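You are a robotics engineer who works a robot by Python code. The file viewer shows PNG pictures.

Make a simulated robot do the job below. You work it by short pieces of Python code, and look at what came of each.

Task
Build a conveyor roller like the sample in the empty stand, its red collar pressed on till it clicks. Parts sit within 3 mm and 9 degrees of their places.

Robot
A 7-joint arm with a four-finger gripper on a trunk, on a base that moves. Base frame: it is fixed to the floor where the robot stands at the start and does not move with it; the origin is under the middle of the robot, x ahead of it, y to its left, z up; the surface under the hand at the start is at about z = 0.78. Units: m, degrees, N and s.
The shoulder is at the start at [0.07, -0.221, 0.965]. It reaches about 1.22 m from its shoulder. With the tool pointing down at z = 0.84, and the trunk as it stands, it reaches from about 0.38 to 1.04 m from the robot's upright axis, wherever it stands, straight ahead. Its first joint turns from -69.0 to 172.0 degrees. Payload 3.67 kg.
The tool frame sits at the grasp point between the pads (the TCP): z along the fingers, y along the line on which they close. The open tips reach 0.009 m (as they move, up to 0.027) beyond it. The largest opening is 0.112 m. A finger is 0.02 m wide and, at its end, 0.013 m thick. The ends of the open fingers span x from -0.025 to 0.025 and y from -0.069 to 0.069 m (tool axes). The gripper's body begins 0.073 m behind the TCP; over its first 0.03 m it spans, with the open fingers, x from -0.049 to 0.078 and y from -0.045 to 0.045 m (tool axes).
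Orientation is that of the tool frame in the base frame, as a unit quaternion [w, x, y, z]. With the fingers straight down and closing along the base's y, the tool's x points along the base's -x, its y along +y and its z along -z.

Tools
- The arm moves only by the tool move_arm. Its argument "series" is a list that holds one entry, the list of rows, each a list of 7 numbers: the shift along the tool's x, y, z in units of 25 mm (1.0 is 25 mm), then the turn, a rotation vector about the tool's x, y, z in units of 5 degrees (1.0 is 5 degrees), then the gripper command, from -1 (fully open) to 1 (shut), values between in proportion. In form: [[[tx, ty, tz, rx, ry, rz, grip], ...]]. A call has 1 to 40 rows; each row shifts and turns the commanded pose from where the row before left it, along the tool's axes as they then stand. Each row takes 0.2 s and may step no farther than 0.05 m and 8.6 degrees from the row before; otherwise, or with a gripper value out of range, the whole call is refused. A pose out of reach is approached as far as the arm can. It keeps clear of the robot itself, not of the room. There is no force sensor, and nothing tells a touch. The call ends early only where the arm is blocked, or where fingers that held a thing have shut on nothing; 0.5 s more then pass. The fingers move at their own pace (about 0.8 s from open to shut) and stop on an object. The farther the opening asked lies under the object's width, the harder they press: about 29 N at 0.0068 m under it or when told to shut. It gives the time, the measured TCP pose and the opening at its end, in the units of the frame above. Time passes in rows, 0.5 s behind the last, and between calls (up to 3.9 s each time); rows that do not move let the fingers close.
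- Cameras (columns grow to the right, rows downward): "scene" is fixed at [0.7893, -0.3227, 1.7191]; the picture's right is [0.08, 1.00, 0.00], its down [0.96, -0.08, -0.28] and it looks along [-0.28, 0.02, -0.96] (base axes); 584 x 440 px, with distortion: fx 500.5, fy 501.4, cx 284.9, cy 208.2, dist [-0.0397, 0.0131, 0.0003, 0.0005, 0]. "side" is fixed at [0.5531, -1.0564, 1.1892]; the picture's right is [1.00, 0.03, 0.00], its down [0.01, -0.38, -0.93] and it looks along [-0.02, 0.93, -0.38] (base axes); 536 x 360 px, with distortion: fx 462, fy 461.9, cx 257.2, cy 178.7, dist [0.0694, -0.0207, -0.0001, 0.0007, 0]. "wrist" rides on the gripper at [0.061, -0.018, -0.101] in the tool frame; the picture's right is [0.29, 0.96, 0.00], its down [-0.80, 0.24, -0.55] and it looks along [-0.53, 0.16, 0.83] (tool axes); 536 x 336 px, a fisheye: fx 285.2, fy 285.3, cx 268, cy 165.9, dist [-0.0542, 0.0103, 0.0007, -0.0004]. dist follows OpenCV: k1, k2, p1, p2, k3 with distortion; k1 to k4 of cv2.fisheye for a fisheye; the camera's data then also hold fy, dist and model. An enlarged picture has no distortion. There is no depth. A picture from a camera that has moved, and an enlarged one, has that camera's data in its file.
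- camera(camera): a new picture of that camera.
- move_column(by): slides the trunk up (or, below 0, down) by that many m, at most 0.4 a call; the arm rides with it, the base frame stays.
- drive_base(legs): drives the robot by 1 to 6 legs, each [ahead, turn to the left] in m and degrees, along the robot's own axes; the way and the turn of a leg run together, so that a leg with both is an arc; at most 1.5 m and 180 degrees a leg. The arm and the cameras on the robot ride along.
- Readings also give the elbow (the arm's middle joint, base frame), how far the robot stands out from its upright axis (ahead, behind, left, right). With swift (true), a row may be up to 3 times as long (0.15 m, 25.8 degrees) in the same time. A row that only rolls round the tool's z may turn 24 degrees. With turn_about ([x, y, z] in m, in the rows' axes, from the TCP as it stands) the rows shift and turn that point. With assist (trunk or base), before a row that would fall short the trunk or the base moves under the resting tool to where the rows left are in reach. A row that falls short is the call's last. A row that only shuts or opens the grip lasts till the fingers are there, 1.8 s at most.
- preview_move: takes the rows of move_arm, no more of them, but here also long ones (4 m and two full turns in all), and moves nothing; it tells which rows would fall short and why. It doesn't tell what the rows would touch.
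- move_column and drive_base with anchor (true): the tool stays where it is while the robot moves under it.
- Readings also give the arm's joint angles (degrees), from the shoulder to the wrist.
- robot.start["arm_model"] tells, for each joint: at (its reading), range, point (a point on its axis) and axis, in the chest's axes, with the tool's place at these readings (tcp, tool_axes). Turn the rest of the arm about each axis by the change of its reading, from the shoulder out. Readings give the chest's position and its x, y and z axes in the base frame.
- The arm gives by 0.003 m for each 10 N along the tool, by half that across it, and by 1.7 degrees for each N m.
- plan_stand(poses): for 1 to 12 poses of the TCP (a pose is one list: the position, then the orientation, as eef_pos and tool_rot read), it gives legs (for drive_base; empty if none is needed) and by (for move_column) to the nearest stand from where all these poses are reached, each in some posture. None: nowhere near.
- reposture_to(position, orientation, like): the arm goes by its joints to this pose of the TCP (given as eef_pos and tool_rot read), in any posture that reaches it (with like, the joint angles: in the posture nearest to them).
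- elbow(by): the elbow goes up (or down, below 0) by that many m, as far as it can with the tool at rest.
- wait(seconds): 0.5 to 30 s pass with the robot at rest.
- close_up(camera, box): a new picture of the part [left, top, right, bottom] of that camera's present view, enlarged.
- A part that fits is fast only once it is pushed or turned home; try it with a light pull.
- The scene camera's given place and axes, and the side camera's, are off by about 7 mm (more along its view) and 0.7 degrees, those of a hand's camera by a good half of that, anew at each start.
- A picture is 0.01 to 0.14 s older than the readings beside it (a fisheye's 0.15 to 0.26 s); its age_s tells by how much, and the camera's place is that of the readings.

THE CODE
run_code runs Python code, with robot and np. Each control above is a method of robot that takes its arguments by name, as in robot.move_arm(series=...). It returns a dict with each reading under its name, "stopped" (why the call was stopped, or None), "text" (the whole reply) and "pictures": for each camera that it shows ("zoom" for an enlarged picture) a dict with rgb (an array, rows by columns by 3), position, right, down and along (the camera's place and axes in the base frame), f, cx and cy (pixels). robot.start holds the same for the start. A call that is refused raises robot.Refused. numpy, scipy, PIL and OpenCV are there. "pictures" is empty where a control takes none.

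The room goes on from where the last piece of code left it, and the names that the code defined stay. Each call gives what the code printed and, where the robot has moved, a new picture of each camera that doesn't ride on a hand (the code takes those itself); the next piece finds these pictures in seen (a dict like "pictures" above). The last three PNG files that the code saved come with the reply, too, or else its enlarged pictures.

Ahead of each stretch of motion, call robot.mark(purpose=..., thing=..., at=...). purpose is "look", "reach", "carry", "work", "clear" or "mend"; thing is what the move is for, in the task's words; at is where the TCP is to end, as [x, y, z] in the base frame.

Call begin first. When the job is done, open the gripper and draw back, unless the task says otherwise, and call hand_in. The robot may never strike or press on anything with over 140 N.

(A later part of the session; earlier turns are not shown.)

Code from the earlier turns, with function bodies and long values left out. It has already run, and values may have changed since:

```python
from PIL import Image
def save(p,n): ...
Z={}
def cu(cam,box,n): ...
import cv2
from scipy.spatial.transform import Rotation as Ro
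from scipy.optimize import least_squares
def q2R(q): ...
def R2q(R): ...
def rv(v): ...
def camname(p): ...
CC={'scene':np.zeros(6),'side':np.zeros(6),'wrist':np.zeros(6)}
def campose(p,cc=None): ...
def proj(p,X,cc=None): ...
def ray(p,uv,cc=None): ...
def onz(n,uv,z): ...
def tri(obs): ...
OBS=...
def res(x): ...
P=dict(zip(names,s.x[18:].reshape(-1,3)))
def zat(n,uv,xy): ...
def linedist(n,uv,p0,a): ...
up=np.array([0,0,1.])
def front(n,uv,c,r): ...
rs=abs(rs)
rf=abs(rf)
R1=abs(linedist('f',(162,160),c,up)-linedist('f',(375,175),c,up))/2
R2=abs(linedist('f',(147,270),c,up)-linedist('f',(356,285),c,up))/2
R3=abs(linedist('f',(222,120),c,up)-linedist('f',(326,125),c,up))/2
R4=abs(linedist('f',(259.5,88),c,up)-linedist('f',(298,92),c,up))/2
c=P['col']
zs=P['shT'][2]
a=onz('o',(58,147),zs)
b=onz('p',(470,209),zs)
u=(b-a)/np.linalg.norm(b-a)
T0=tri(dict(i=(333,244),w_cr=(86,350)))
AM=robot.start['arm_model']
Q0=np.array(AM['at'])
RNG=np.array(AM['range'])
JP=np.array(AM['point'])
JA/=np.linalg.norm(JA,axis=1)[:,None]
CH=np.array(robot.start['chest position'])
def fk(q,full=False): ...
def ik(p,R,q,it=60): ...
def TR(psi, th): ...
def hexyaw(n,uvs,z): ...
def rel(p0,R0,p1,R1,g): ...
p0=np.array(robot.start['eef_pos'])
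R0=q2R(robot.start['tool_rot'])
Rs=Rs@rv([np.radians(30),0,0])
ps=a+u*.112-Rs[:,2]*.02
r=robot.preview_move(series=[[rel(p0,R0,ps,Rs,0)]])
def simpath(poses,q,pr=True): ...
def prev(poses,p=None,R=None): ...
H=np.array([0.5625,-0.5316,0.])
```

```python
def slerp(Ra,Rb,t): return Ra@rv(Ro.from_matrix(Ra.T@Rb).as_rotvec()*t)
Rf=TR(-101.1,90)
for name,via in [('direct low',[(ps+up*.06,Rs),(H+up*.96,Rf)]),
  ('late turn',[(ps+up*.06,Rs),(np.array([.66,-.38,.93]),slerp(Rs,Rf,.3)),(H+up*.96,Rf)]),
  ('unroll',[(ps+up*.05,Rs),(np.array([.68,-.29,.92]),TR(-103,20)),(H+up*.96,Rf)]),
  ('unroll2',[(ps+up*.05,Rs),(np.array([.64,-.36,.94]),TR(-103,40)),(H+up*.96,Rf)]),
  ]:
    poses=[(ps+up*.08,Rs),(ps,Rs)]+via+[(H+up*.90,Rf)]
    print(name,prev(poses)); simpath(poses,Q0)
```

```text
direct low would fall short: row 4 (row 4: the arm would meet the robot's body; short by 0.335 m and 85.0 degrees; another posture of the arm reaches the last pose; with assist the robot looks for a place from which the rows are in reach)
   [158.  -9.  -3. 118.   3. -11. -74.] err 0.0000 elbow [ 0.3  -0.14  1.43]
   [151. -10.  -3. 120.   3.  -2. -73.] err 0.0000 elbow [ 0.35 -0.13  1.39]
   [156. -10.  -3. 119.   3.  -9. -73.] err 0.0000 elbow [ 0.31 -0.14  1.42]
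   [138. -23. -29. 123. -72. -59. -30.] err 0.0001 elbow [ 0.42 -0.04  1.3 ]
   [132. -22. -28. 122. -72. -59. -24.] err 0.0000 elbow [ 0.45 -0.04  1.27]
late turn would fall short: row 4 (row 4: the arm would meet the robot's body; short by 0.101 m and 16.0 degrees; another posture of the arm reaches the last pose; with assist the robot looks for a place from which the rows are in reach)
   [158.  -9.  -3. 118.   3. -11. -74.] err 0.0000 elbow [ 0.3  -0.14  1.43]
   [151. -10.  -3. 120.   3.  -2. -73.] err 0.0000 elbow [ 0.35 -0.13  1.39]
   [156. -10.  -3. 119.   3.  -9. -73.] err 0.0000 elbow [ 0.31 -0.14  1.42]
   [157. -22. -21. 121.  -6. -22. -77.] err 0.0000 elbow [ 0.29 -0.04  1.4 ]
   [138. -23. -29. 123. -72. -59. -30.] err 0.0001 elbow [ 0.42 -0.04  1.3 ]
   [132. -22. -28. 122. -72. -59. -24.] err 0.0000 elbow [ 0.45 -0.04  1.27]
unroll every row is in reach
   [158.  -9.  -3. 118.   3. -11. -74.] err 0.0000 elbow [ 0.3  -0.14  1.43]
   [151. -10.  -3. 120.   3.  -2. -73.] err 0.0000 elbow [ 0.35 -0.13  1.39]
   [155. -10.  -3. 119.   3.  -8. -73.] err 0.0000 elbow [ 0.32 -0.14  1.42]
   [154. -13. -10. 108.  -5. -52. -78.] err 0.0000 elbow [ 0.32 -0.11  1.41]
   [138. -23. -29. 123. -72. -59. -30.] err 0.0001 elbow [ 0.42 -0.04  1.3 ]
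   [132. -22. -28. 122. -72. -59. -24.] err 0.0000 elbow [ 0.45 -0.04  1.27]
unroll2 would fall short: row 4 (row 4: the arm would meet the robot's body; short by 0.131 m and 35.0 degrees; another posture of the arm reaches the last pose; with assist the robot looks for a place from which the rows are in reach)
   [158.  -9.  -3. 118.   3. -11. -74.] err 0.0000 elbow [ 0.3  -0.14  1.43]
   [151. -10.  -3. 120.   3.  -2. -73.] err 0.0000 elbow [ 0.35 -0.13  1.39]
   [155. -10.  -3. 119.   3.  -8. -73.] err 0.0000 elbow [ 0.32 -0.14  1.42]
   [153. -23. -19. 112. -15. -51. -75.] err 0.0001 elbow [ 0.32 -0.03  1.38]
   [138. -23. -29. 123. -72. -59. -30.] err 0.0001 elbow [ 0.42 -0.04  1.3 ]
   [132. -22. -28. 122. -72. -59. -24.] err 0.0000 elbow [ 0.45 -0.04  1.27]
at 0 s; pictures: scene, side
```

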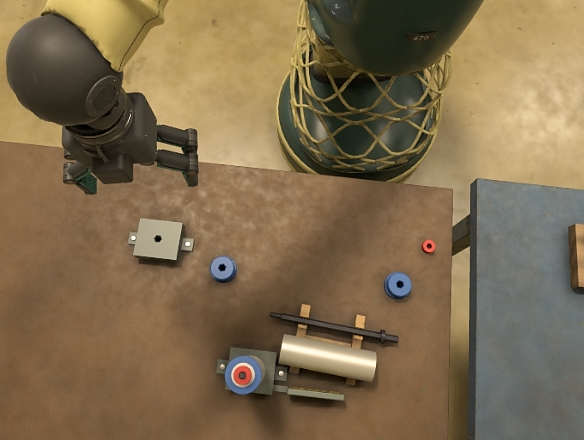

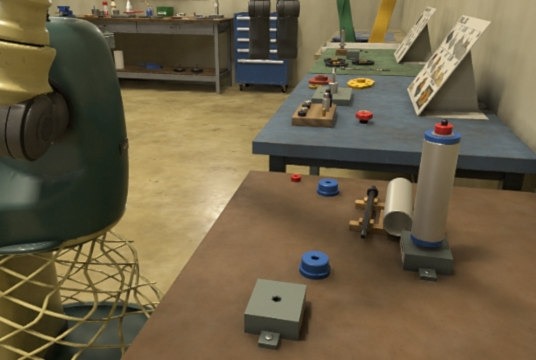

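```python
from scipy.interpolate import PchipInterpolator
ST={'p':p0.copy(),'R':R0.copy(),'g':-1.0,'last':robot.start}
def G(o): return float(np.clip(1-o/0.056,-1,1))
def plan(wps,v=0.04,w=7.5,ease=True,gwin=None):
    # wps: list of (p,R,opening or None); smooth path through all of them
    Ps=[ST['p']]+[np.array(x[0],float) for x in wps];Rs_=[ST['R']]+[x[1] for x in wps];gs=[ST['g']]
    for x in wps: gs.append(gs[-1] if len(x)<3 or x[2] is None else G(x[2]))
    qs=[Ro.from_matrix(R).as_quat() for R in Rs_]
    for i in range(1,len(qs)):
        if qs[i]@qs[i-1]<0: qs[i]=-qs[i]
    vs=v if isinstance(v,(list,tuple)) else [v]*len(wps)
    T=[0]
    for i in range(1,len(Ps)): T.append(T[-1]+max(np.linalg.norm(Ps[i]-Ps[i-1])/vs[i-1],np.degrees(Ro.from_matrix(Rs_[i-1].T@Rs_[i]).magnitude())/w,.3))
    f=PchipInterpolator(T,np.c_[np.array(Ps),np.array(qs),gs])
    n=max(1,int(np.ceil(T[-1])))
    while True:
        wt=np.ones(n)
        if ease and n>=4: wt[[0,-1]]=.45
        if ease and n>=8: wt[[1,-2]]=.8
        Y=f(np.cumsum(wt)/wt.sum()*T[-1]);rows=[];p,R=ST['p'],ST['R'];path=[]
        for y in Y:
            p1=y[:3];R1=Ro.from_quat(y[3:7]).as_matrix();rows.append([float(k) for k in rel(p,R,p1,R1,np.clip(y[7],-1,1))]);p,R=p1,R1;path.append((p1,R1))
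        A=np.array(rows)
        if np.linalg.norm(A[:,:3],axis=1).max()<1.96 and np.linalg.norm(A[:,3:6],axis=1).max()<1.69: return rows,path
        n+=1
def pv(wps,**k):
    rows,path=plan(wps,**k); 
    return len(rows),robot.preview_move(series=[rows[:40]])['text']
LOG=[]
def meas(): r=ST['last']; return np.array(r['eef_pos']),q2R(r['tool_rot'])
def report(r):
    ST['last']=r;p,R=meas();LOG.append((ST['p'].copy(),ST['R'].copy(),r['eef_pos'],r['tool_rot'],r['joint angles']))
    print('stopped',r['stopped'],'t',r['t'],'pos',p,'meas-cmd mm',((p-ST['p'])*1e3).round(1),'deg',np.degrees(Ro.from_matrix(R@ST['R'].T).as_rotvec()).round(2),'open',r['opening'],'q',r['joint angles'],'chest',r['chest position'])
def go(wps,purpose,thing,**k):
    rows,path=plan(wps,**k); assert len(rows)<=40,len(rows)
    t=robot.preview_move(series=[rows])['text']
    if 'every row' not in t: print('NOT MOVED:',t); return None
    robot.mark(purpose=purpose,thing=thing,at=[float(x) for x in path[-1][0]])
    r=robot.move_arm(series=[rows]);ST['p'],ST['R']=path[-1];ST['g']=rows[-1][6];report(r)
    if r['stopped']: print(r['text'])
    return r
def grip(o,purpose=None,thing=None):
    if purpose: robot.mark(purpose=purpose,thing=thing,at=[float(x) for x in ST['p']])
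    ST['g']=G(o);r=robot.move_arm(series=[[[0,0,0,0,0,0,ST['g']]]]);report(r);return r
Rs=TR(254.25,0)@rv([np.radians(30),0,0])
cs=a+u*.113+up*.002
pre=cs-Rs[:,2]*(.022+.055)
r=go([(pre,Rs,0.024)],'reach','shaft')
print(r['text'],r['pictures'].keys())
```

```text
stopped None t 2.9 pos [ 0.711  -0.2166  0.8649] meas-cmd mm [ 1.  -1.  -0.8] deg [-0.2  -0.09  0.13] open 0.0236 q [157.7, -10.8, -2.2, 123.0, 4.8, -6.3, -74.2] chest [-0.001, -0.0007, 0.9657]
t: 2.9
eef_pos: [0.711, -0.2166, 0.8649]
tool_rot: [0.156, -0.584, 0.769, -0.208]
opening: 0.0236
joint angles: [157.7, -10.8, -2.2, 123.0, 4.8, -6.3, -74.2]
elbow: [0.2987, -0.128, 1.424]
joints allow a turn about the tool's z of: [70.0, -170.0]
trunk travel left (down, up): [-0.413, 0.427]
robot x, y, heading: [0.0023, 0.0006, -0.2]
stands out: [0.75, 0.28, 0.3, 0.3]
chest position: [-0.001, -0.0007, 0.9657]
chest axes: [[1.0, -0.0001, -0.0001], [0.0001, 1.0, 0.0001], [0.0001, -0.0001, 1.0]] dict_keys([])
at 3 s; pictures: scene, side
```

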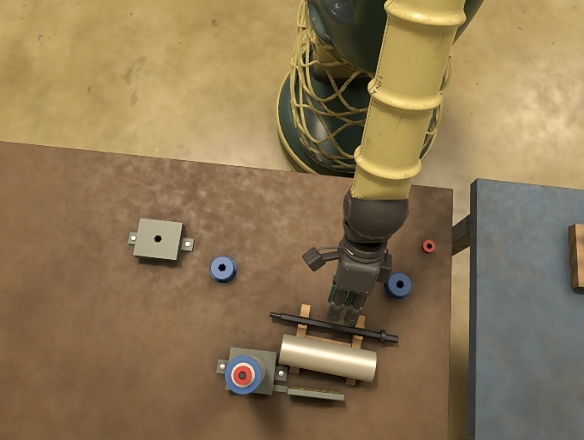

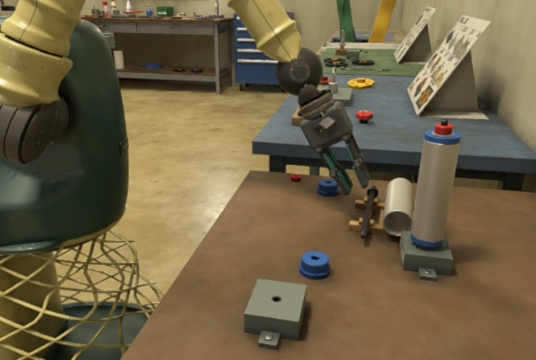

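```python
POSE={}
def cu(cam,box,n):
    r=robot.close_up(camera=cam,box=[float(b) for b in box]);p=r['pictures']['zoom']; Z[n]=p; save(p,n+'.png'); POSE[n]=(meas(),(ST['p'].copy(),ST['R'].copy()),ST['last']['opening']); return p
def wcam(n):
    p=robot.camera(camera='wrist')['pictures']['wrist'];Z[n]=p;save(p,n+'.png');ST['w']=p;return p
def rawproj(cam,X):
    p=ST['w'] if cam=='wrist' else robot.start['pictures'][cam]
    o,R=campose(p);Y=(np.asarray(X)-o)@R
    if cam=='wrist':
        r=np.hypot(Y[0],Y[1]);t=np.arctan2(r,Y[2]);k=p['dist'];td=t*(1+k[0]*t**2+k[1]*t**4+k[2]*t**6+k[3]*t**8);xy=Y[:2]/r*td
    else:
        xy=Y[:2]/Y[2];r2=xy@xy;k=p['dist'];xy=xy*(1+k[0]*r2+k[1]*r2*r2)
    return xy*p['f']+[p['cx'],p['cy']]
def at(cam,X,n,wd=None):
    W,Hh={'scene':(584,440),'side':(536,360),'wrist':(536,336)}[cam]
    c=rawproj(cam,X);wd=wd or W/6;h=wd if cam=='wrist' else wd*Hh/W
    l=np.clip(c[0]-wd/2,0,W-wd);t=np.clip(c[1]-h/2,0,Hh-h)
    return cu(cam,[round(l),round(t),round(l+wd),round(t+h)],n)
wcam('w1')
tip=ST['p']+ST['R'][:,2]*.02
at('side',tip,'s1');at('scene',tip,'c1')
```

```text
at 3 s; pictures: w1.png, s1.png, c1.png
```

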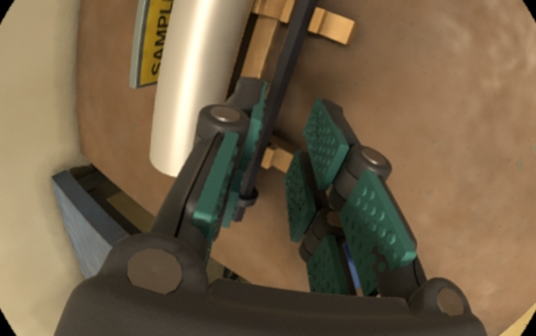

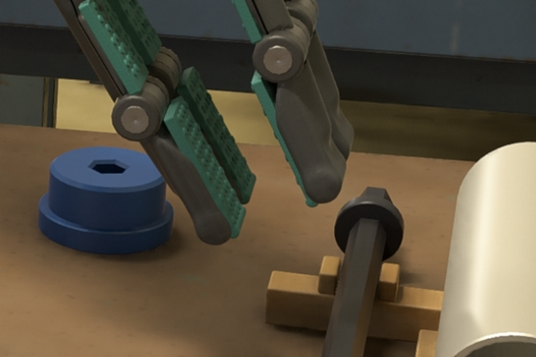

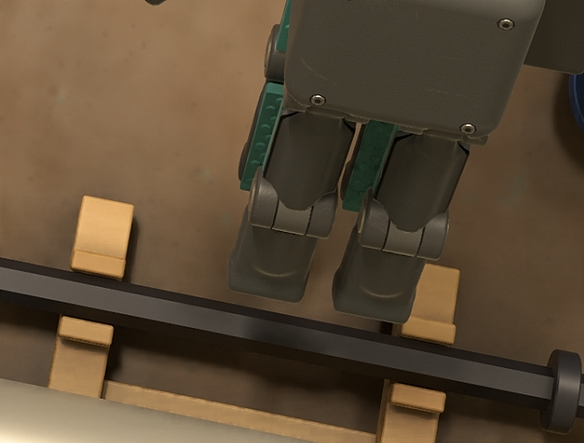

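```python
cu('wrist',[195,70,395,260],'w1a');cu('wrist',[245,0,360,110],'w1b');cu('wrist',[215,135,310,230],'w1c')
p,R=meas()
for n in ['w0','w1']:
    print(Z[n]['position'],Z[n]['right'],Z[n]['down'],Z[n]['along'])
print(R.T@(Z['w1']['position']-p))
```

```text
[ 0.4918 -0.4994  1.2362] [-0.287   0.9579  0.0007] [0.7973 0.2385 0.5545] [ 0.531   0.1596 -0.8322]
[ 0.659  -0.2656  0.9649] [-0.8764 -0.0554 -0.4783] [-0.2514  0.8999  0.3564] [ 0.4107  0.4326 -0.8026]
[ 0.0615 -0.0182 -0.1048]
at 3 s; pictures: w1a.png, w1b.png, w1c.png
```

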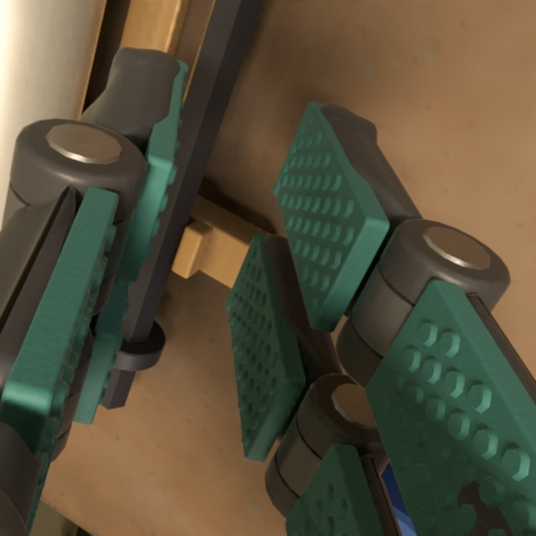

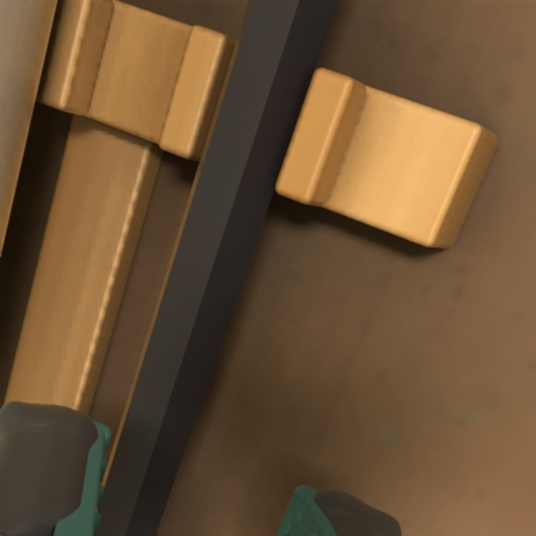

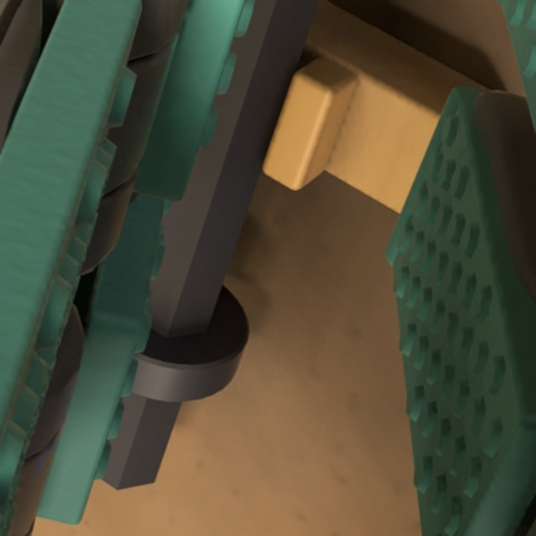

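```python
r=robot.camera(camera='wrist');print(r['text']);print(r['pictures']['wrist']['position'])
print(fk(ST['last']['joint angles'])[0],meas()[0],ST['p'])
print(ST['R'].T@(Z['w1']['position']-ST['p']))
for n,R in [('w0',R0),('w1',meas()[1])]: print(R.T@np.array([Z[n]['right'],Z[n]['down'],Z[n]['along']]).T)
```

```text
taken
[ 0.659  -0.2656  0.9649]
[ 0.7089 -0.216   0.8657] [ 0.711  -0.2166  0.8649] [ 0.71   -0.2156  0.8657]
[ 0.062  -0.0188 -0.1037]
[[ 0.287  -0.7973 -0.531 ]
 [ 0.9579  0.2385  0.1596]
 [-0.0007 -0.5545  0.8322]]
[[ 0.2879 -0.7979 -0.5296]
 [ 0.9576  0.2388  0.1609]
 [-0.0019 -0.5535  0.8328]]
at 3 s; pictures: none, as the robot has not moved
```

```python
r=robot.wait(seconds=0.5);report(r)
print(robot.camera(camera='wrist')['pictures']['wrist']['position'])
```

```text
stopped None t 3.4 pos [ 0.7111 -0.2169  0.8651] meas-cmd mm [ 1.1 -1.3 -0.6] deg [-0.12 -0.02  0.15] open 0.0236 q [157.7, -10.7, -2.2, 123.0, 4.7, -6.3, -74.2] chest [-0.001, -0.0008, 0.9657]
[ 0.6589 -0.266   0.9649]
at 3 s; pictures: scene, side
```

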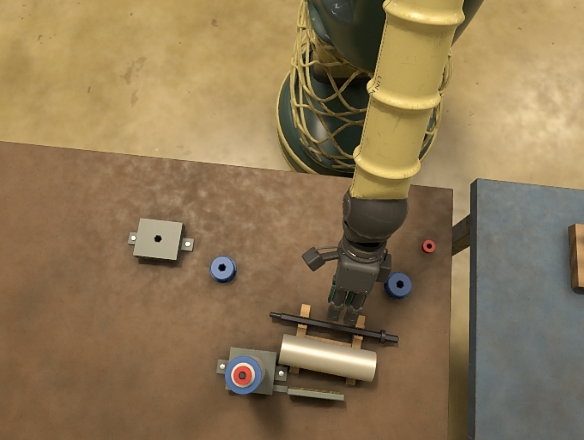

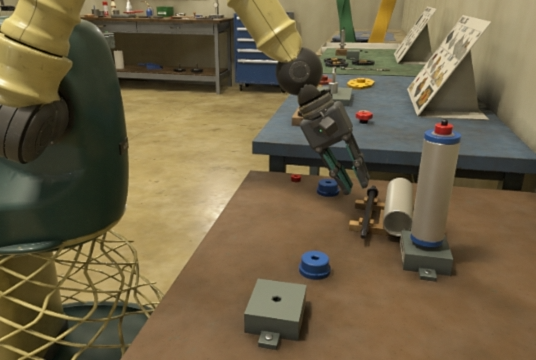

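```python
OBS.update({'barA':dict(o=(252,84),w_cr=(335,113),i=(89,248),w1b=(484,125),c1=(84,196)),
'barB':dict(o=(304,93),w_cr=(381,137),i=(93,231),w1b=(433,247),c1=(134,205))})
for k in ['barA','barB']:
    X=tri({n:v for n,v in OBS[k].items() if n!='w1b'});print(k,X,[(n,(proj(Z[n],X)-v).round(1)) for n,v in OBS[k].items()])
print(Z['w1b']['f'],Z['w1a']['f'],Z['w1c']['f'])
pm,Rm=meas()
# knuckle pins and pad corners from side + wrist
F={'kR':dict(s1=(133,119),w1a=(457,248)),'kL':dict(s1=(278,59),w1a=(84,143)),'tR1':dict(s1=(237,238),w1a=(310,102)),'tR2':dict(s1=(246,209),w1a=(273,191)),'tR3':dict(s1=(249,203),w1a=(256,235)),'tR4':dict(s1=(256,176),w1a=(226,306)),'tL1':dict(s1=(309,208),w1a=(186,62))}
for k,o in F.items():
    X=tri(o);print(k,(Rm.T@(X-pm)*1e3).round(1),[(n,(proj(Z[n],X)-v).round(1)) for n,v in o.items()])
for uv,n in [((249,0),'w1b'),((104,520),'w1b'),((335,0),'w1b'),((158,530),'w1b'),((319,0),'w1c'),((156,483),'w1c')]:
    print(uv,linedist(n,uv,a,u))
```

```text
barA [ 0.7024 -0.2747  0.7914] [('o', array([-0.1,  0.9])), ('w_cr', array([ 2.6, -0.5])), ('i', array([-0.1,  0.1])), ('w1b', array([-57.5,  67.7])), ('c1', array([-1.5,  0.5]))]
barB [ 0.7063 -0.2594  0.7905] [('o', array([-0.8,  0.8])), ('w_cr', array([2.3, 0.5])), ('i', array([-0.3,  0.4])), ('w1b', array([-49.2,  58.2])), ('c1', array([-0.7,  0.2]))]
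1053.9 683.9 1560.4
kR [ 26.3  26.9 -26.9] [('s1', array([-8.3, -0.3])), ('w1a', array([-19.9,  -7. ]))]
kL [ 24.3 -22.8 -24.3] [('s1', array([-6.7,  4.8])), ('w1a', array([-20.6,   0.9]))]
tR1 [23.8 15.4 24.5] [('s1', array([-7.6,  1.9])), ('w1a', array([-12.8,  -1.9]))]
tR2 [ 4.6 14.3 22.7] [('s1', array([-9. ,  2.6])), ('w1a', array([-14.6,  -2.1]))]
tR3 [-7.5 15.5 25. ] [('s1', array([-7.9,  2.5])), ('w1a', array([-12.4,  -1.7]))]
tR4 [-26.4  14.6  23. ] [('s1', array([-8.5,  3. ])), ('w1a', array([-13. ,  -1.6]))]
tL1 [24.  -9.8 24.5] [('s1', array([-7.6,  3.6])), ('w1a', array([-14. ,  -0.7]))]
(249, 0) 0.003272356762951854
(104, 520) 0.0005536138387726984
(335, 0) -0.008182296907458171
(158, 530) -0.009259844031307562
(319, 0) -0.009231306191558986
(156, 483) -0.01008767520887602
at 3 s; pictures: none, as the robot has not moved
```

```python
names=list(OBS)
V1=['w1a','w1b','w1c']
def mk(p,d):
    q=dict(p);campose(q);q['position']=np.array(p['position'])+d[:3];q['_R']=rv(d[3:])@q['_R'];return q
def res(x,sv,pr=False):
    cc={'scene':x[:6],'side':x[6:12],'wrist':x[12:18]}
    dv=x[18:24];dt=x[24:30];kx,ky,kz,tx,ti,ty,tz=x[30:37]
    P=dict(zip(names,x[37:].reshape(-1,3)))
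    ZZ=dict(Z);ZZ.update({n:mk(Z[n],dv) for n in V1})
    r=[]
    for k,o in OBS.items():
        for n,uv in o.items():
            e=(proj(ZZ[n],P[k],cc)-uv);r+=list(e/(2.5 if 'bar' in k else .7))
            if pr and abs(e).max()>1.5: print(k,n,e)
    Ft={'kR':(kx,ky,kz),'kL':(kx,-ky,kz),'tR1':(tx,ty,tz),'tR2':(ti,ty,tz),'tR3':(-ti,ty,tz),'tR4':(-tx,ty,tz),'tL1':(tx,-ty,tz)}
    for k,o in F.items():
        X=pm+dt[:3]+rv(dt[3:])@Rm@np.array(Ft[k])
        for n,uv in o.items():
            e=proj(ZZ[n],X,cc)-uv;r+=list(e/(1 if k[0]=='k' else 2.5))
            if pr: print(k,n,e.round(1))
    s=np.array([.004,.004,.007,.007,.007,.007])*1.5
    r+=list(x[:6]/s)+list(x[6:12]/s)+list(x[12:18]/(s*.55))
    r+=list(dv/(np.array([.001]*3+[.002]*3)*sv))+list(dt/(np.array([.001]*3+[.002]*3)*sv))
    for k in ['stB','stC','stD','stH','sA','sB','sD']: r.append((P[k][2]-P['stA'][2])/.0001)
    r.append((P['cap1'][2]-P['cap2'][2])/.0001)
    e=(proj(Z['m'],np.array([0.5539,-0.4814-0.060,1.135-0.009]),cc)-(260,299));r+=list(e/(5*sv))
    if pr: print('m',e)
    return np.array(r)
x0=np.r_[np.zeros(30),.025,.024,-.025,.024,.005,.012,.025,np.concatenate([tri(OBS[k]) for k in names])]
for sv in (.5,5):
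    s=least_squares(res,x0,x_scale=.001,args=(sv,));print('cost',s.cost);print(s.x[:30].reshape(5,6),s.x[30:37]);res(s.x,sv,True)
    P_=dict(zip(names,s.x[37:].reshape(-1,3)));print(P_['stH'],P_['barA'],P_['sTip'],np.linalg.norm(P_['stA']-P_['stB']))
```

```text
cost 21.677828153901846
[[-0.0068 -0.0023  0.0119 -0.0027  0.0088 -0.0005]
 [-0.0023 -0.0006 -0.0004  0.0086 -0.0014 -0.0011]
 [-0.0043 -0.0013  0.001   0.0035 -0.0041 -0.0053]
 [-0.0001 -0.0002  0.     -0.0001  0.0001 -0.    ]
 [ 0.0001  0.0004 -0.      0.0002  0.0001 -0.0001]] [ 0.0262  0.0251 -0.0264  0.0252  0.0052  0.0123  0.0226]
barA w_cr [ 1.8999 -0.3545]
barA c1 [-2.0546  0.413 ]
kR s1 [0.4 0.4]
kR w1a [ 0.2 -0.2]
kL s1 [-0.5 -0.1]
kL w1a [-0.2  0.2]
tR1 s1 [ 0.8 -3. ]
tR1 w1a [ 0.7 -1.5]
tR2 s1 [-1.  3.]
tR2 w1a [0.1 0.3]
tR3 s1 [-0.3 -2.7]
tR3 w1a [-0.4 -1.5]
tR4 s1 [-0.6  2.5]
tR4 w1a [-0.4  0. ]
tL1 s1 [-0.2 -0.8]
tL1 w1a [-0.1  0.3]
m [0.8042 0.3975]
[ 0.5622 -0.5366  0.812 ] [ 0.6998 -0.2837  0.797 ] [ 0.806  -0.3818  1.0189] 0.0794363567348766
cost 19.41483672650044
[[-0.0046 -0.0019  0.0091 -0.0027  0.0098 -0.0003]
 [-0.0021 -0.001  -0.0003  0.0089 -0.001  -0.0007]
 [-0.0024 -0.      0.001   0.0039 -0.0036 -0.0045]
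 [ 0.0027  0.0017  0.0006  0.0029  0.0002 -0.0005]
 [ 0.001   0.0041 -0.0001  0.005   0.0014 -0.0013]] [ 0.0265  0.0253 -0.0259  0.0255  0.0053  0.0125  0.0236]
barA w_cr [ 2.1303 -0.7761]
barA c1 [-1.9334  0.205 ]
barB w_cr [1.7294 1.0245]
kR s1 [-0.   0.1]
kR w1a [-0. -0.]
kL s1 [-0.1 -0.1]
kL w1a [-0.  0.]
tR1 s1 [ 0.8 -2.4]
tR1 w1a [ 0.7 -1.1]
tR2 s1 [-0.9  3.2]
tR2 w1a [0.  0.8]
tR3 s1 [-0.2 -2.7]
tR3 w1a [-0.4 -1.1]
tR4 s1 [-0.3  2.2]
tR4 w1a [-0.6  0.5]
tL1 s1 [ 0.2 -0.1]
tL1 w1a [0.  0.6]
m [-1.4057  2.7543]
[ 0.5627 -0.5343  0.811 ] [ 0.7008 -0.2805  0.7959] [ 0.8075 -0.3792  1.0187] 0.07973394500892048
at 3 s; pictures: none, as the robot has not moved
```

```python
s=least_squares(res,x0,x_scale=.001,args=(.7,));CC.update({'scene':s.x[:6],'side':s.x[6:12],'wrist':s.x[12:18]});P=dict(zip(names,s.x[37:].reshape(-1,3)))
for k in P: print(k,P[k])
MC=R0.T@np.array([Z['w0']['right'],Z['w0']['down'],Z['w0']['along']]).T; MC=(MC+meas()[1].T@Z['w1a']['_R'])/2; uu,_,vt=np.linalg.svd(MC);MC=uu@vt
OC=np.array([.0615,-.018,-.1012])
def handof(p):
    campose(p);R=p['_R']@MC.T;return np.array(p['position'])-R@OC,R
def hand():
    p=robot.camera(camera='wrist')['pictures']['wrist'];ST['w']=p;hp,hR=handof(p)
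    print('hand-cmd mm',((hp-ST['p'])*1e3).round(1),'deg',np.degrees(Ro.from_matrix(hR@ST['R'].T).as_rotvec()).round(2),'| hand-meas in tool',(hR.T@(hp-meas()[0])*1e3).round(1));return hp,hR
def overlay(n,curves,out=None,sc=2,gam=1.0):
    im=np.asarray(Z[n]['rgb']).astype('uint8'); im=(255*(im/255.)**gam).astype('uint8');im=cv2.resize(im,None,fx=sc,fy=sc,interpolation=cv2.INTER_CUBIC)
    o,R=campose(Z[n])
    for c in curves:
        c=np.array(c)
        if ((c-o)@R[:,2]).min()<.005: continue
        uv=(proj(Z[n],c)+.5)*sc-.5;cv2.polylines(im,[np.round(np.clip(uv,-2e4,2e4)*16).astype(np.int32)],False,(255,255,0),1,cv2.LINE_AA,4)
    if out: Image.fromarray(im).save(out+'.png')
    return im
def frame(ax,xr):
    ax=ax/np.linalg.norm(ax);x=xr-ax*(xr@ax);x/=np.linalg.norm(x);return np.array([x,np.cross(ax,x),ax]).T
def circ(c,Rr,r,h,n=48):
    t=np.linspace(0,2*np.pi,n+1);return c+np.c_[r*np.cos(t),r*np.sin(t),h+0*t]@Rr.T
def shaftc(foot,Rr,L=.2315):
    rh=.011/np.sqrt(3);A=circ(foot,Rr,rh,.001,6);B=circ(foot,Rr,rh,L-.021,6)
    return [A,B,circ(foot,Rr,.012,.025),circ(foot,Rr,.012,.031),circ(foot,Rr,.0045,L-.0015),circ(foot,Rr,.003,L)]+[np.array([A[i],B[i]]) for i in range(6)]
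hp,hR=hand()
a=P['shT'];b=onz('p',(470,209),a[2]);u=(b-a)/np.linalg.norm(b-a);print(a,b,np.linalg.norm(a-b),np.degrees(np.arctan2(u[1],u[0])))
cv=shaftc(b,frame(-u,np.cross(u,up)),np.linalg.norm(a-b))
Image.fromarray(np.hstack([overlay(n,cv,gam=.6) for n in ['w1b','w1c']])).save('ov1.png')
Image.fromarray(np.hstack([overlay(n,cv,gam=.6) for n in ['o','p']])).save('ov2.png');overlay('i',cv,'ov3',gam=.6)
print('shaft in hand frame',hR.T@(a+u*.112-hp),hR.T@u)
```

```text
stA [ 0.5206 -0.5687  0.8119]
stB [ 0.5359 -0.4907  0.8119]
stC [ 0.6043 -0.5039  0.8119]
stD [ 0.5891 -0.5824  0.812 ]
stH [ 0.5622 -0.5366  0.812 ]
cap1 [ 0.624  -0.4225  0.8074]
cap2 [ 0.6806 -0.1043  0.8074]
col [ 0.6132 -0.0363  0.7946]
sTip [ 0.8061 -0.3818  1.0189]
sA [ 0.7643 -0.4136  0.8119]
sB [ 0.7797 -0.3356  0.8119]
sD [ 0.8329 -0.4269  0.812 ]
shT [ 0.7135 -0.3424  0.8025]
barA [ 0.6998 -0.2837  0.797 ]
barB [ 0.7038 -0.2685  0.7962]
hand-cmd mm [-0.8 -0.8  2.5] deg [-0.1  -0.05  0.12] | hand-meas in tool [ 0.   0.1 -3.6]
[ 0.7135 -0.3424  0.8025] [ 0.7762 -0.1202  0.8025] 0.2309180693717166 74.25698361721876
shaft in hand frame [ 0.0081 -0.0002  0.076 ] [-1.     -0.0025 -0.0003]
at 3 s; pictures: ov3.png
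```

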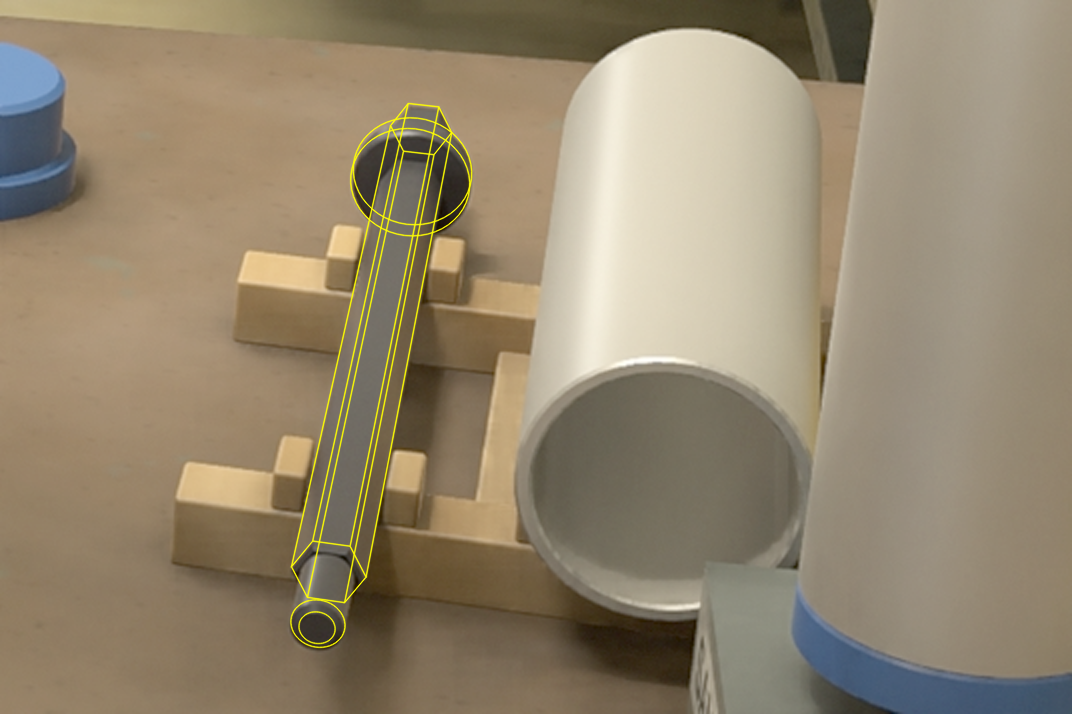

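View /workdir/runs/start0/ov1.png

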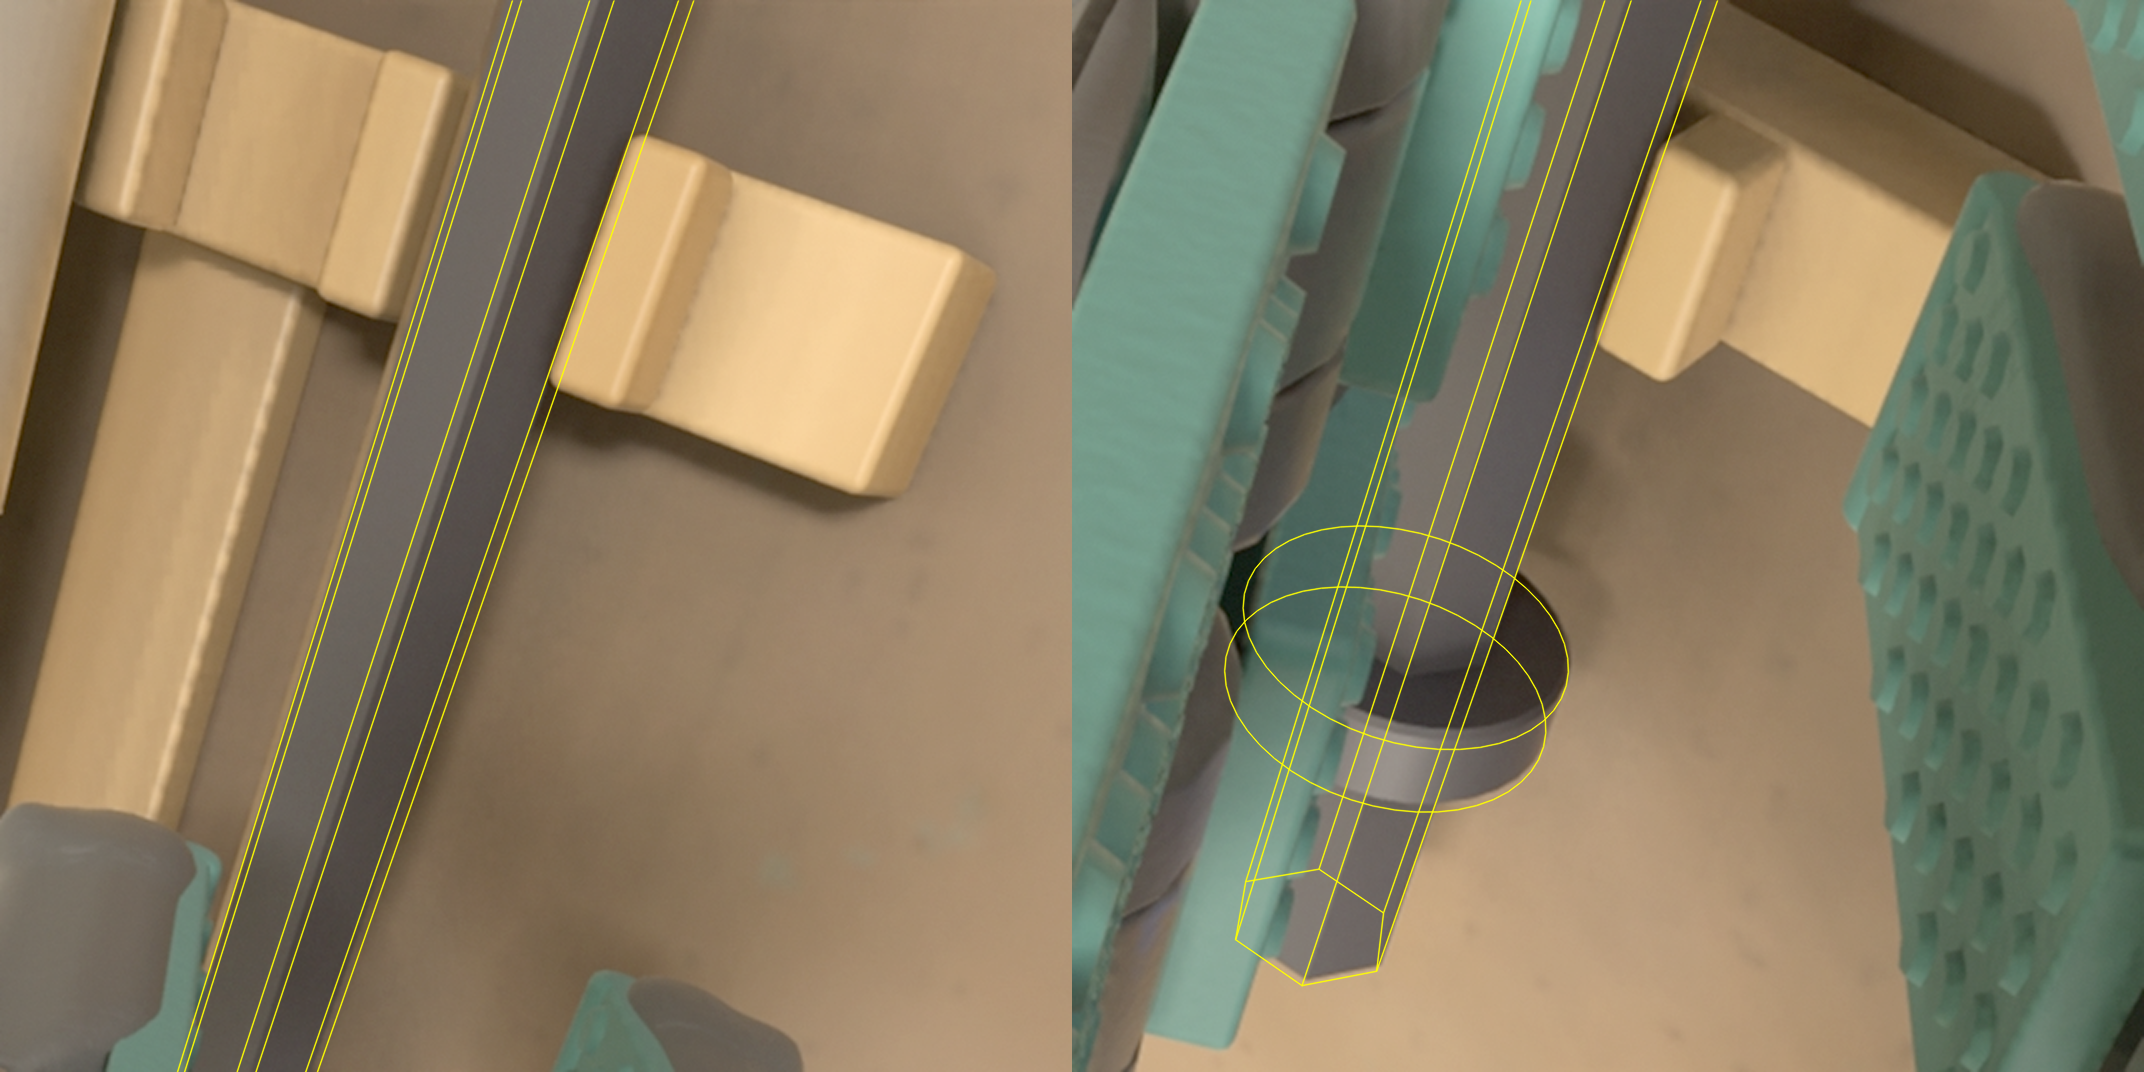

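View /workdir/runs/start0/ov2.png

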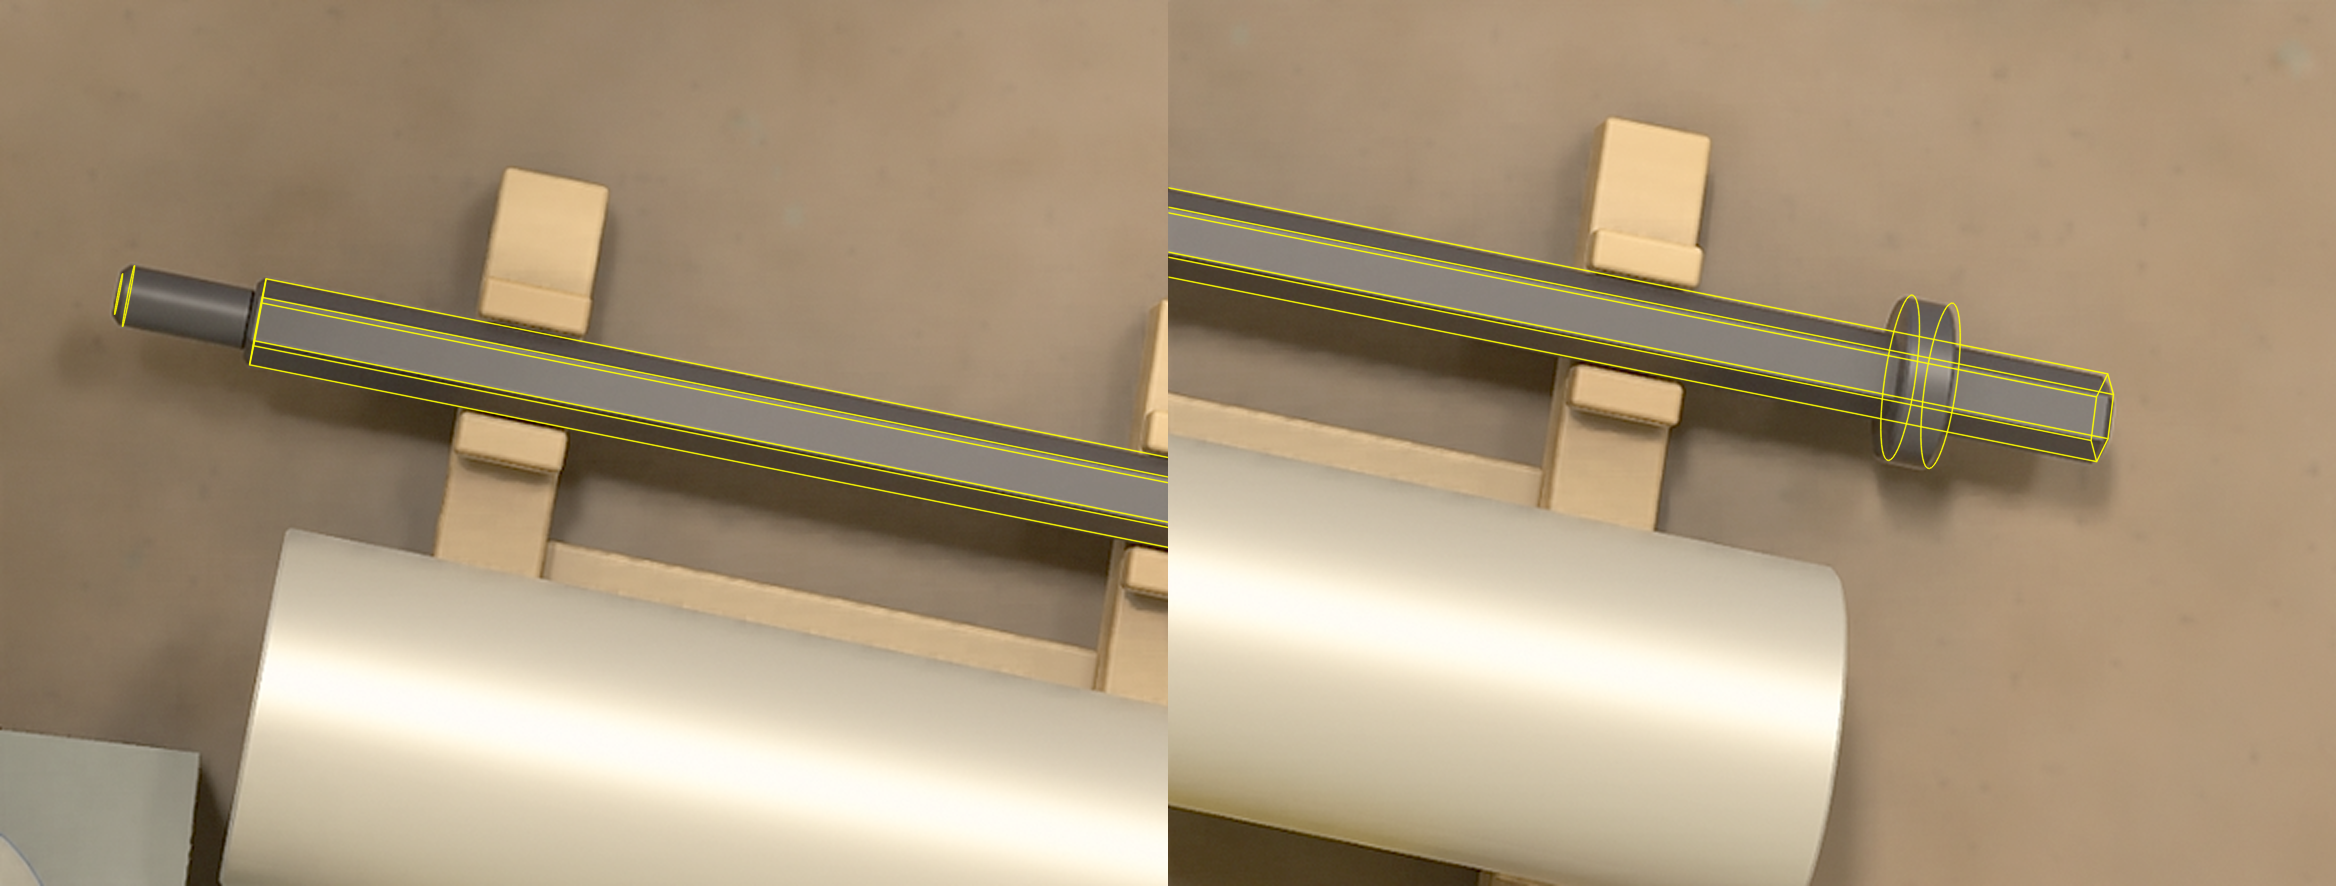

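```python
tgt=ST['p']+ST['R']@np.array([0.007,-0.0004,0.0565])
go([(ST['p']+ST['R']@np.array([0.006,-0.0004,0.03]),ST['R']),(tgt,ST['R'])],'reach','shaft',v=.015)
hp,hR=hand();e=hR.T@(a+u*.112-hp);print(e)
if abs(e[1])<.0015 and abs(e[2]-.0195)<.002:
    grip(0);hp,hR=hand();print(hR.T@(b-hp))
wcam('w2');at('side',a+u*.11,'s2');cu('wrist',[195,130,395,330],'w2a')
```

```text
stopped None t 4.8 pos [ 0.7357 -0.2298  0.8157] meas-cmd mm [ 0.   0.3 -1.3] deg [-0.12 -0.02  0.15] open 0.0236 q [151.0, -9.4, -3.6, 120.5, 3.7, -2.1, -74.1] chest [-0.0011, -0.0008, 0.9657]
hand-cmd mm [-0.1 -0.7  1. ] deg [-0.05 -0.08  0.2 ] | hand-meas in tool [ 1.  -1.3 -1.9]
[ 0.0014 -0.0001  0.0179]
stopped None t 5.3 pos [ 0.7355 -0.2313  0.8168] meas-cmd mm [-0.2 -1.2 -0.2] deg [-0.16  0.09  0.06] open 0.0113 q [151.1, -9.3, -3.5, 120.5, 3.7, -2.1, -74.1] chest [-0.0009, -0.0009, 0.9657]
hand-cmd mm [ 0.2 -1.6  1.3] deg [-0.12 -0.19  0.14] | hand-meas in tool [ 0.3 -1.2 -1.1]
[-0.1183  0.0003  0.018 ]
at 5 s; pictures: scene, side, w2.png, s2.png, w2a.png
```

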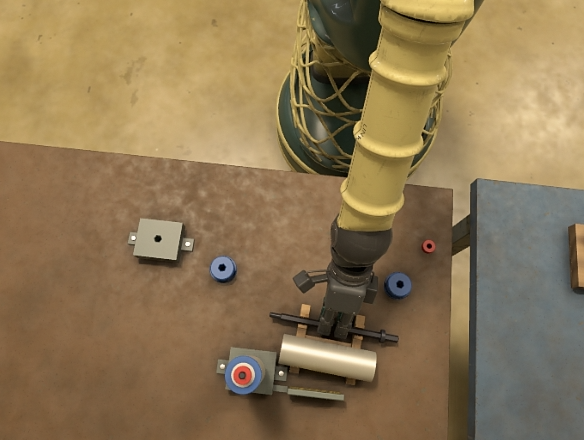

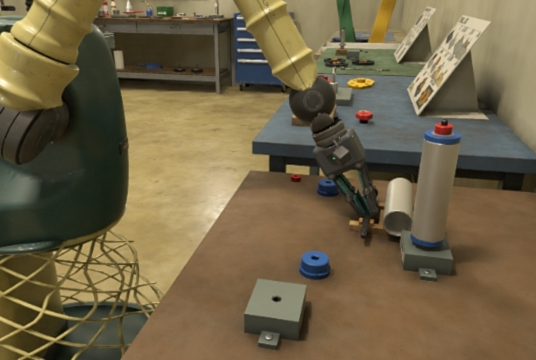

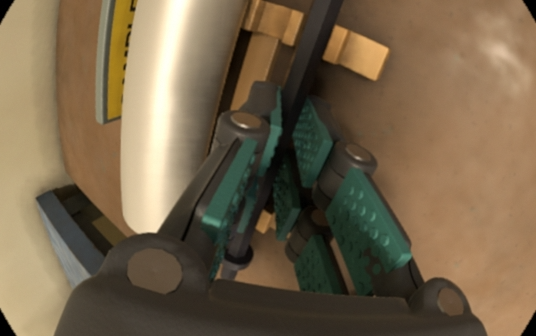

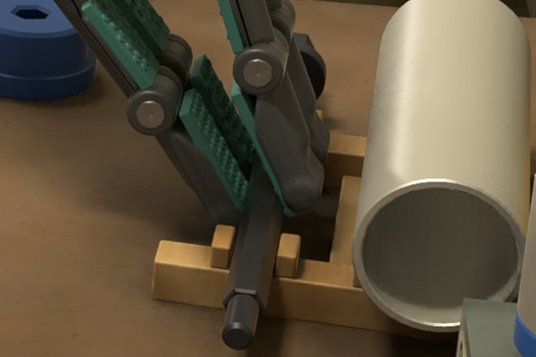

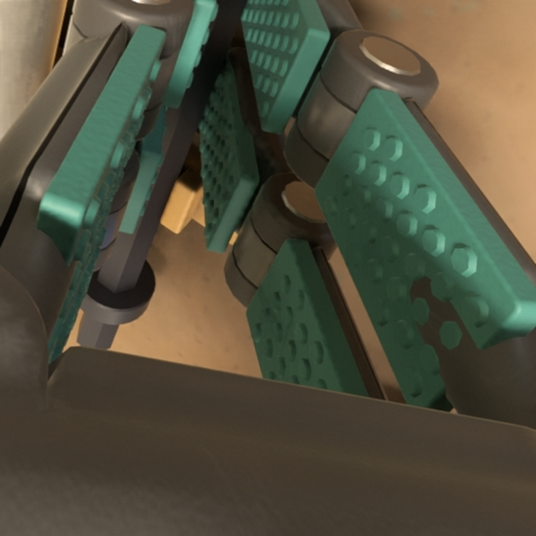

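```python
H=P['stH'].copy();Rf=TR(-101.1,90);foot_t=np.array([-.118,0,.0185])
pg=ST['p'].copy()
hov=H+up*.010-Rf@foot_t
wps=[(pg+up*.015,Rs),(pg+np.array([-.01,0,.055]),Rs),(np.array([.69,-.28,.925]),TR(-103,18)),(hov+np.array([.004,.015,.022]),TR(-101.1,85)),(hov,Rf)]
print(pv(wps,v=[.015,.03,.04,.04,.015]))
rows,path=plan(wps,v=[.015,.03,.04,.04,.015]);print(np.array([p+R@foot_t for p,R in path]))
r=go(wps,'carry','shaft',v=[.015,.03,.04,.04,.015])
if r:
    hand();wcam('w3');at('side',H+up*.015,'s3');at('scene',H,'c3');cu('wrist',[200,230,275,305],'w3a')
```

```text
(23, 'every row is in reach')
[[ 0.7766 -0.1191  0.8053]
 [ 0.7766 -0.1191  0.8166]
 [ 0.7713 -0.1191  0.8419]
 [ 0.7643 -0.1194  0.8609]
 [ 0.7573 -0.1238  0.8699]
 [ 0.7489 -0.1323  0.8738]
 [ 0.739  -0.144   0.8744]
 [ 0.7278 -0.1579  0.8731]
 [ 0.7164 -0.1728  0.8714]
 [ 0.705  -0.1898  0.869 ]
 [ 0.6912 -0.213   0.8649]
 [ 0.6755 -0.2419  0.8597]
 [ 0.6587 -0.2755  0.8541]
 [ 0.6415 -0.3127  0.8489]
 [ 0.6247 -0.3518  0.8448]
 [ 0.609  -0.3911  0.8422]
 [ 0.595  -0.4286  0.8411]
 [ 0.5833 -0.4622  0.8412]
 [ 0.5744 -0.49    0.842 ]
 [ 0.5685 -0.5103  0.8428]
 [ 0.5649 -0.5241  0.8375]
 [ 0.5629 -0.5327  0.8276]
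 [ 0.5622 -0.5366  0.822 ]]
stopped None t 10.3 pos [ 0.5651 -0.518   0.939 ] meas-cmd mm [-0.7  0.5 -1. ] deg [-0.14 -0.22 -0.15] open 0.0113 q [141.9, -11.0, -17.4, 122.8, -79.1, -73.9, -24.1] chest [-0.001, -0.001, 0.9648]
hand-cmd mm [-1.5 -0.9  0.4] deg [-0.12 -0.07 -0.  ] | hand-meas in tool [1.3 0.6 1.5]
at 10 s; pictures: scene, side, s3.png, c3.png, w3a.png
```

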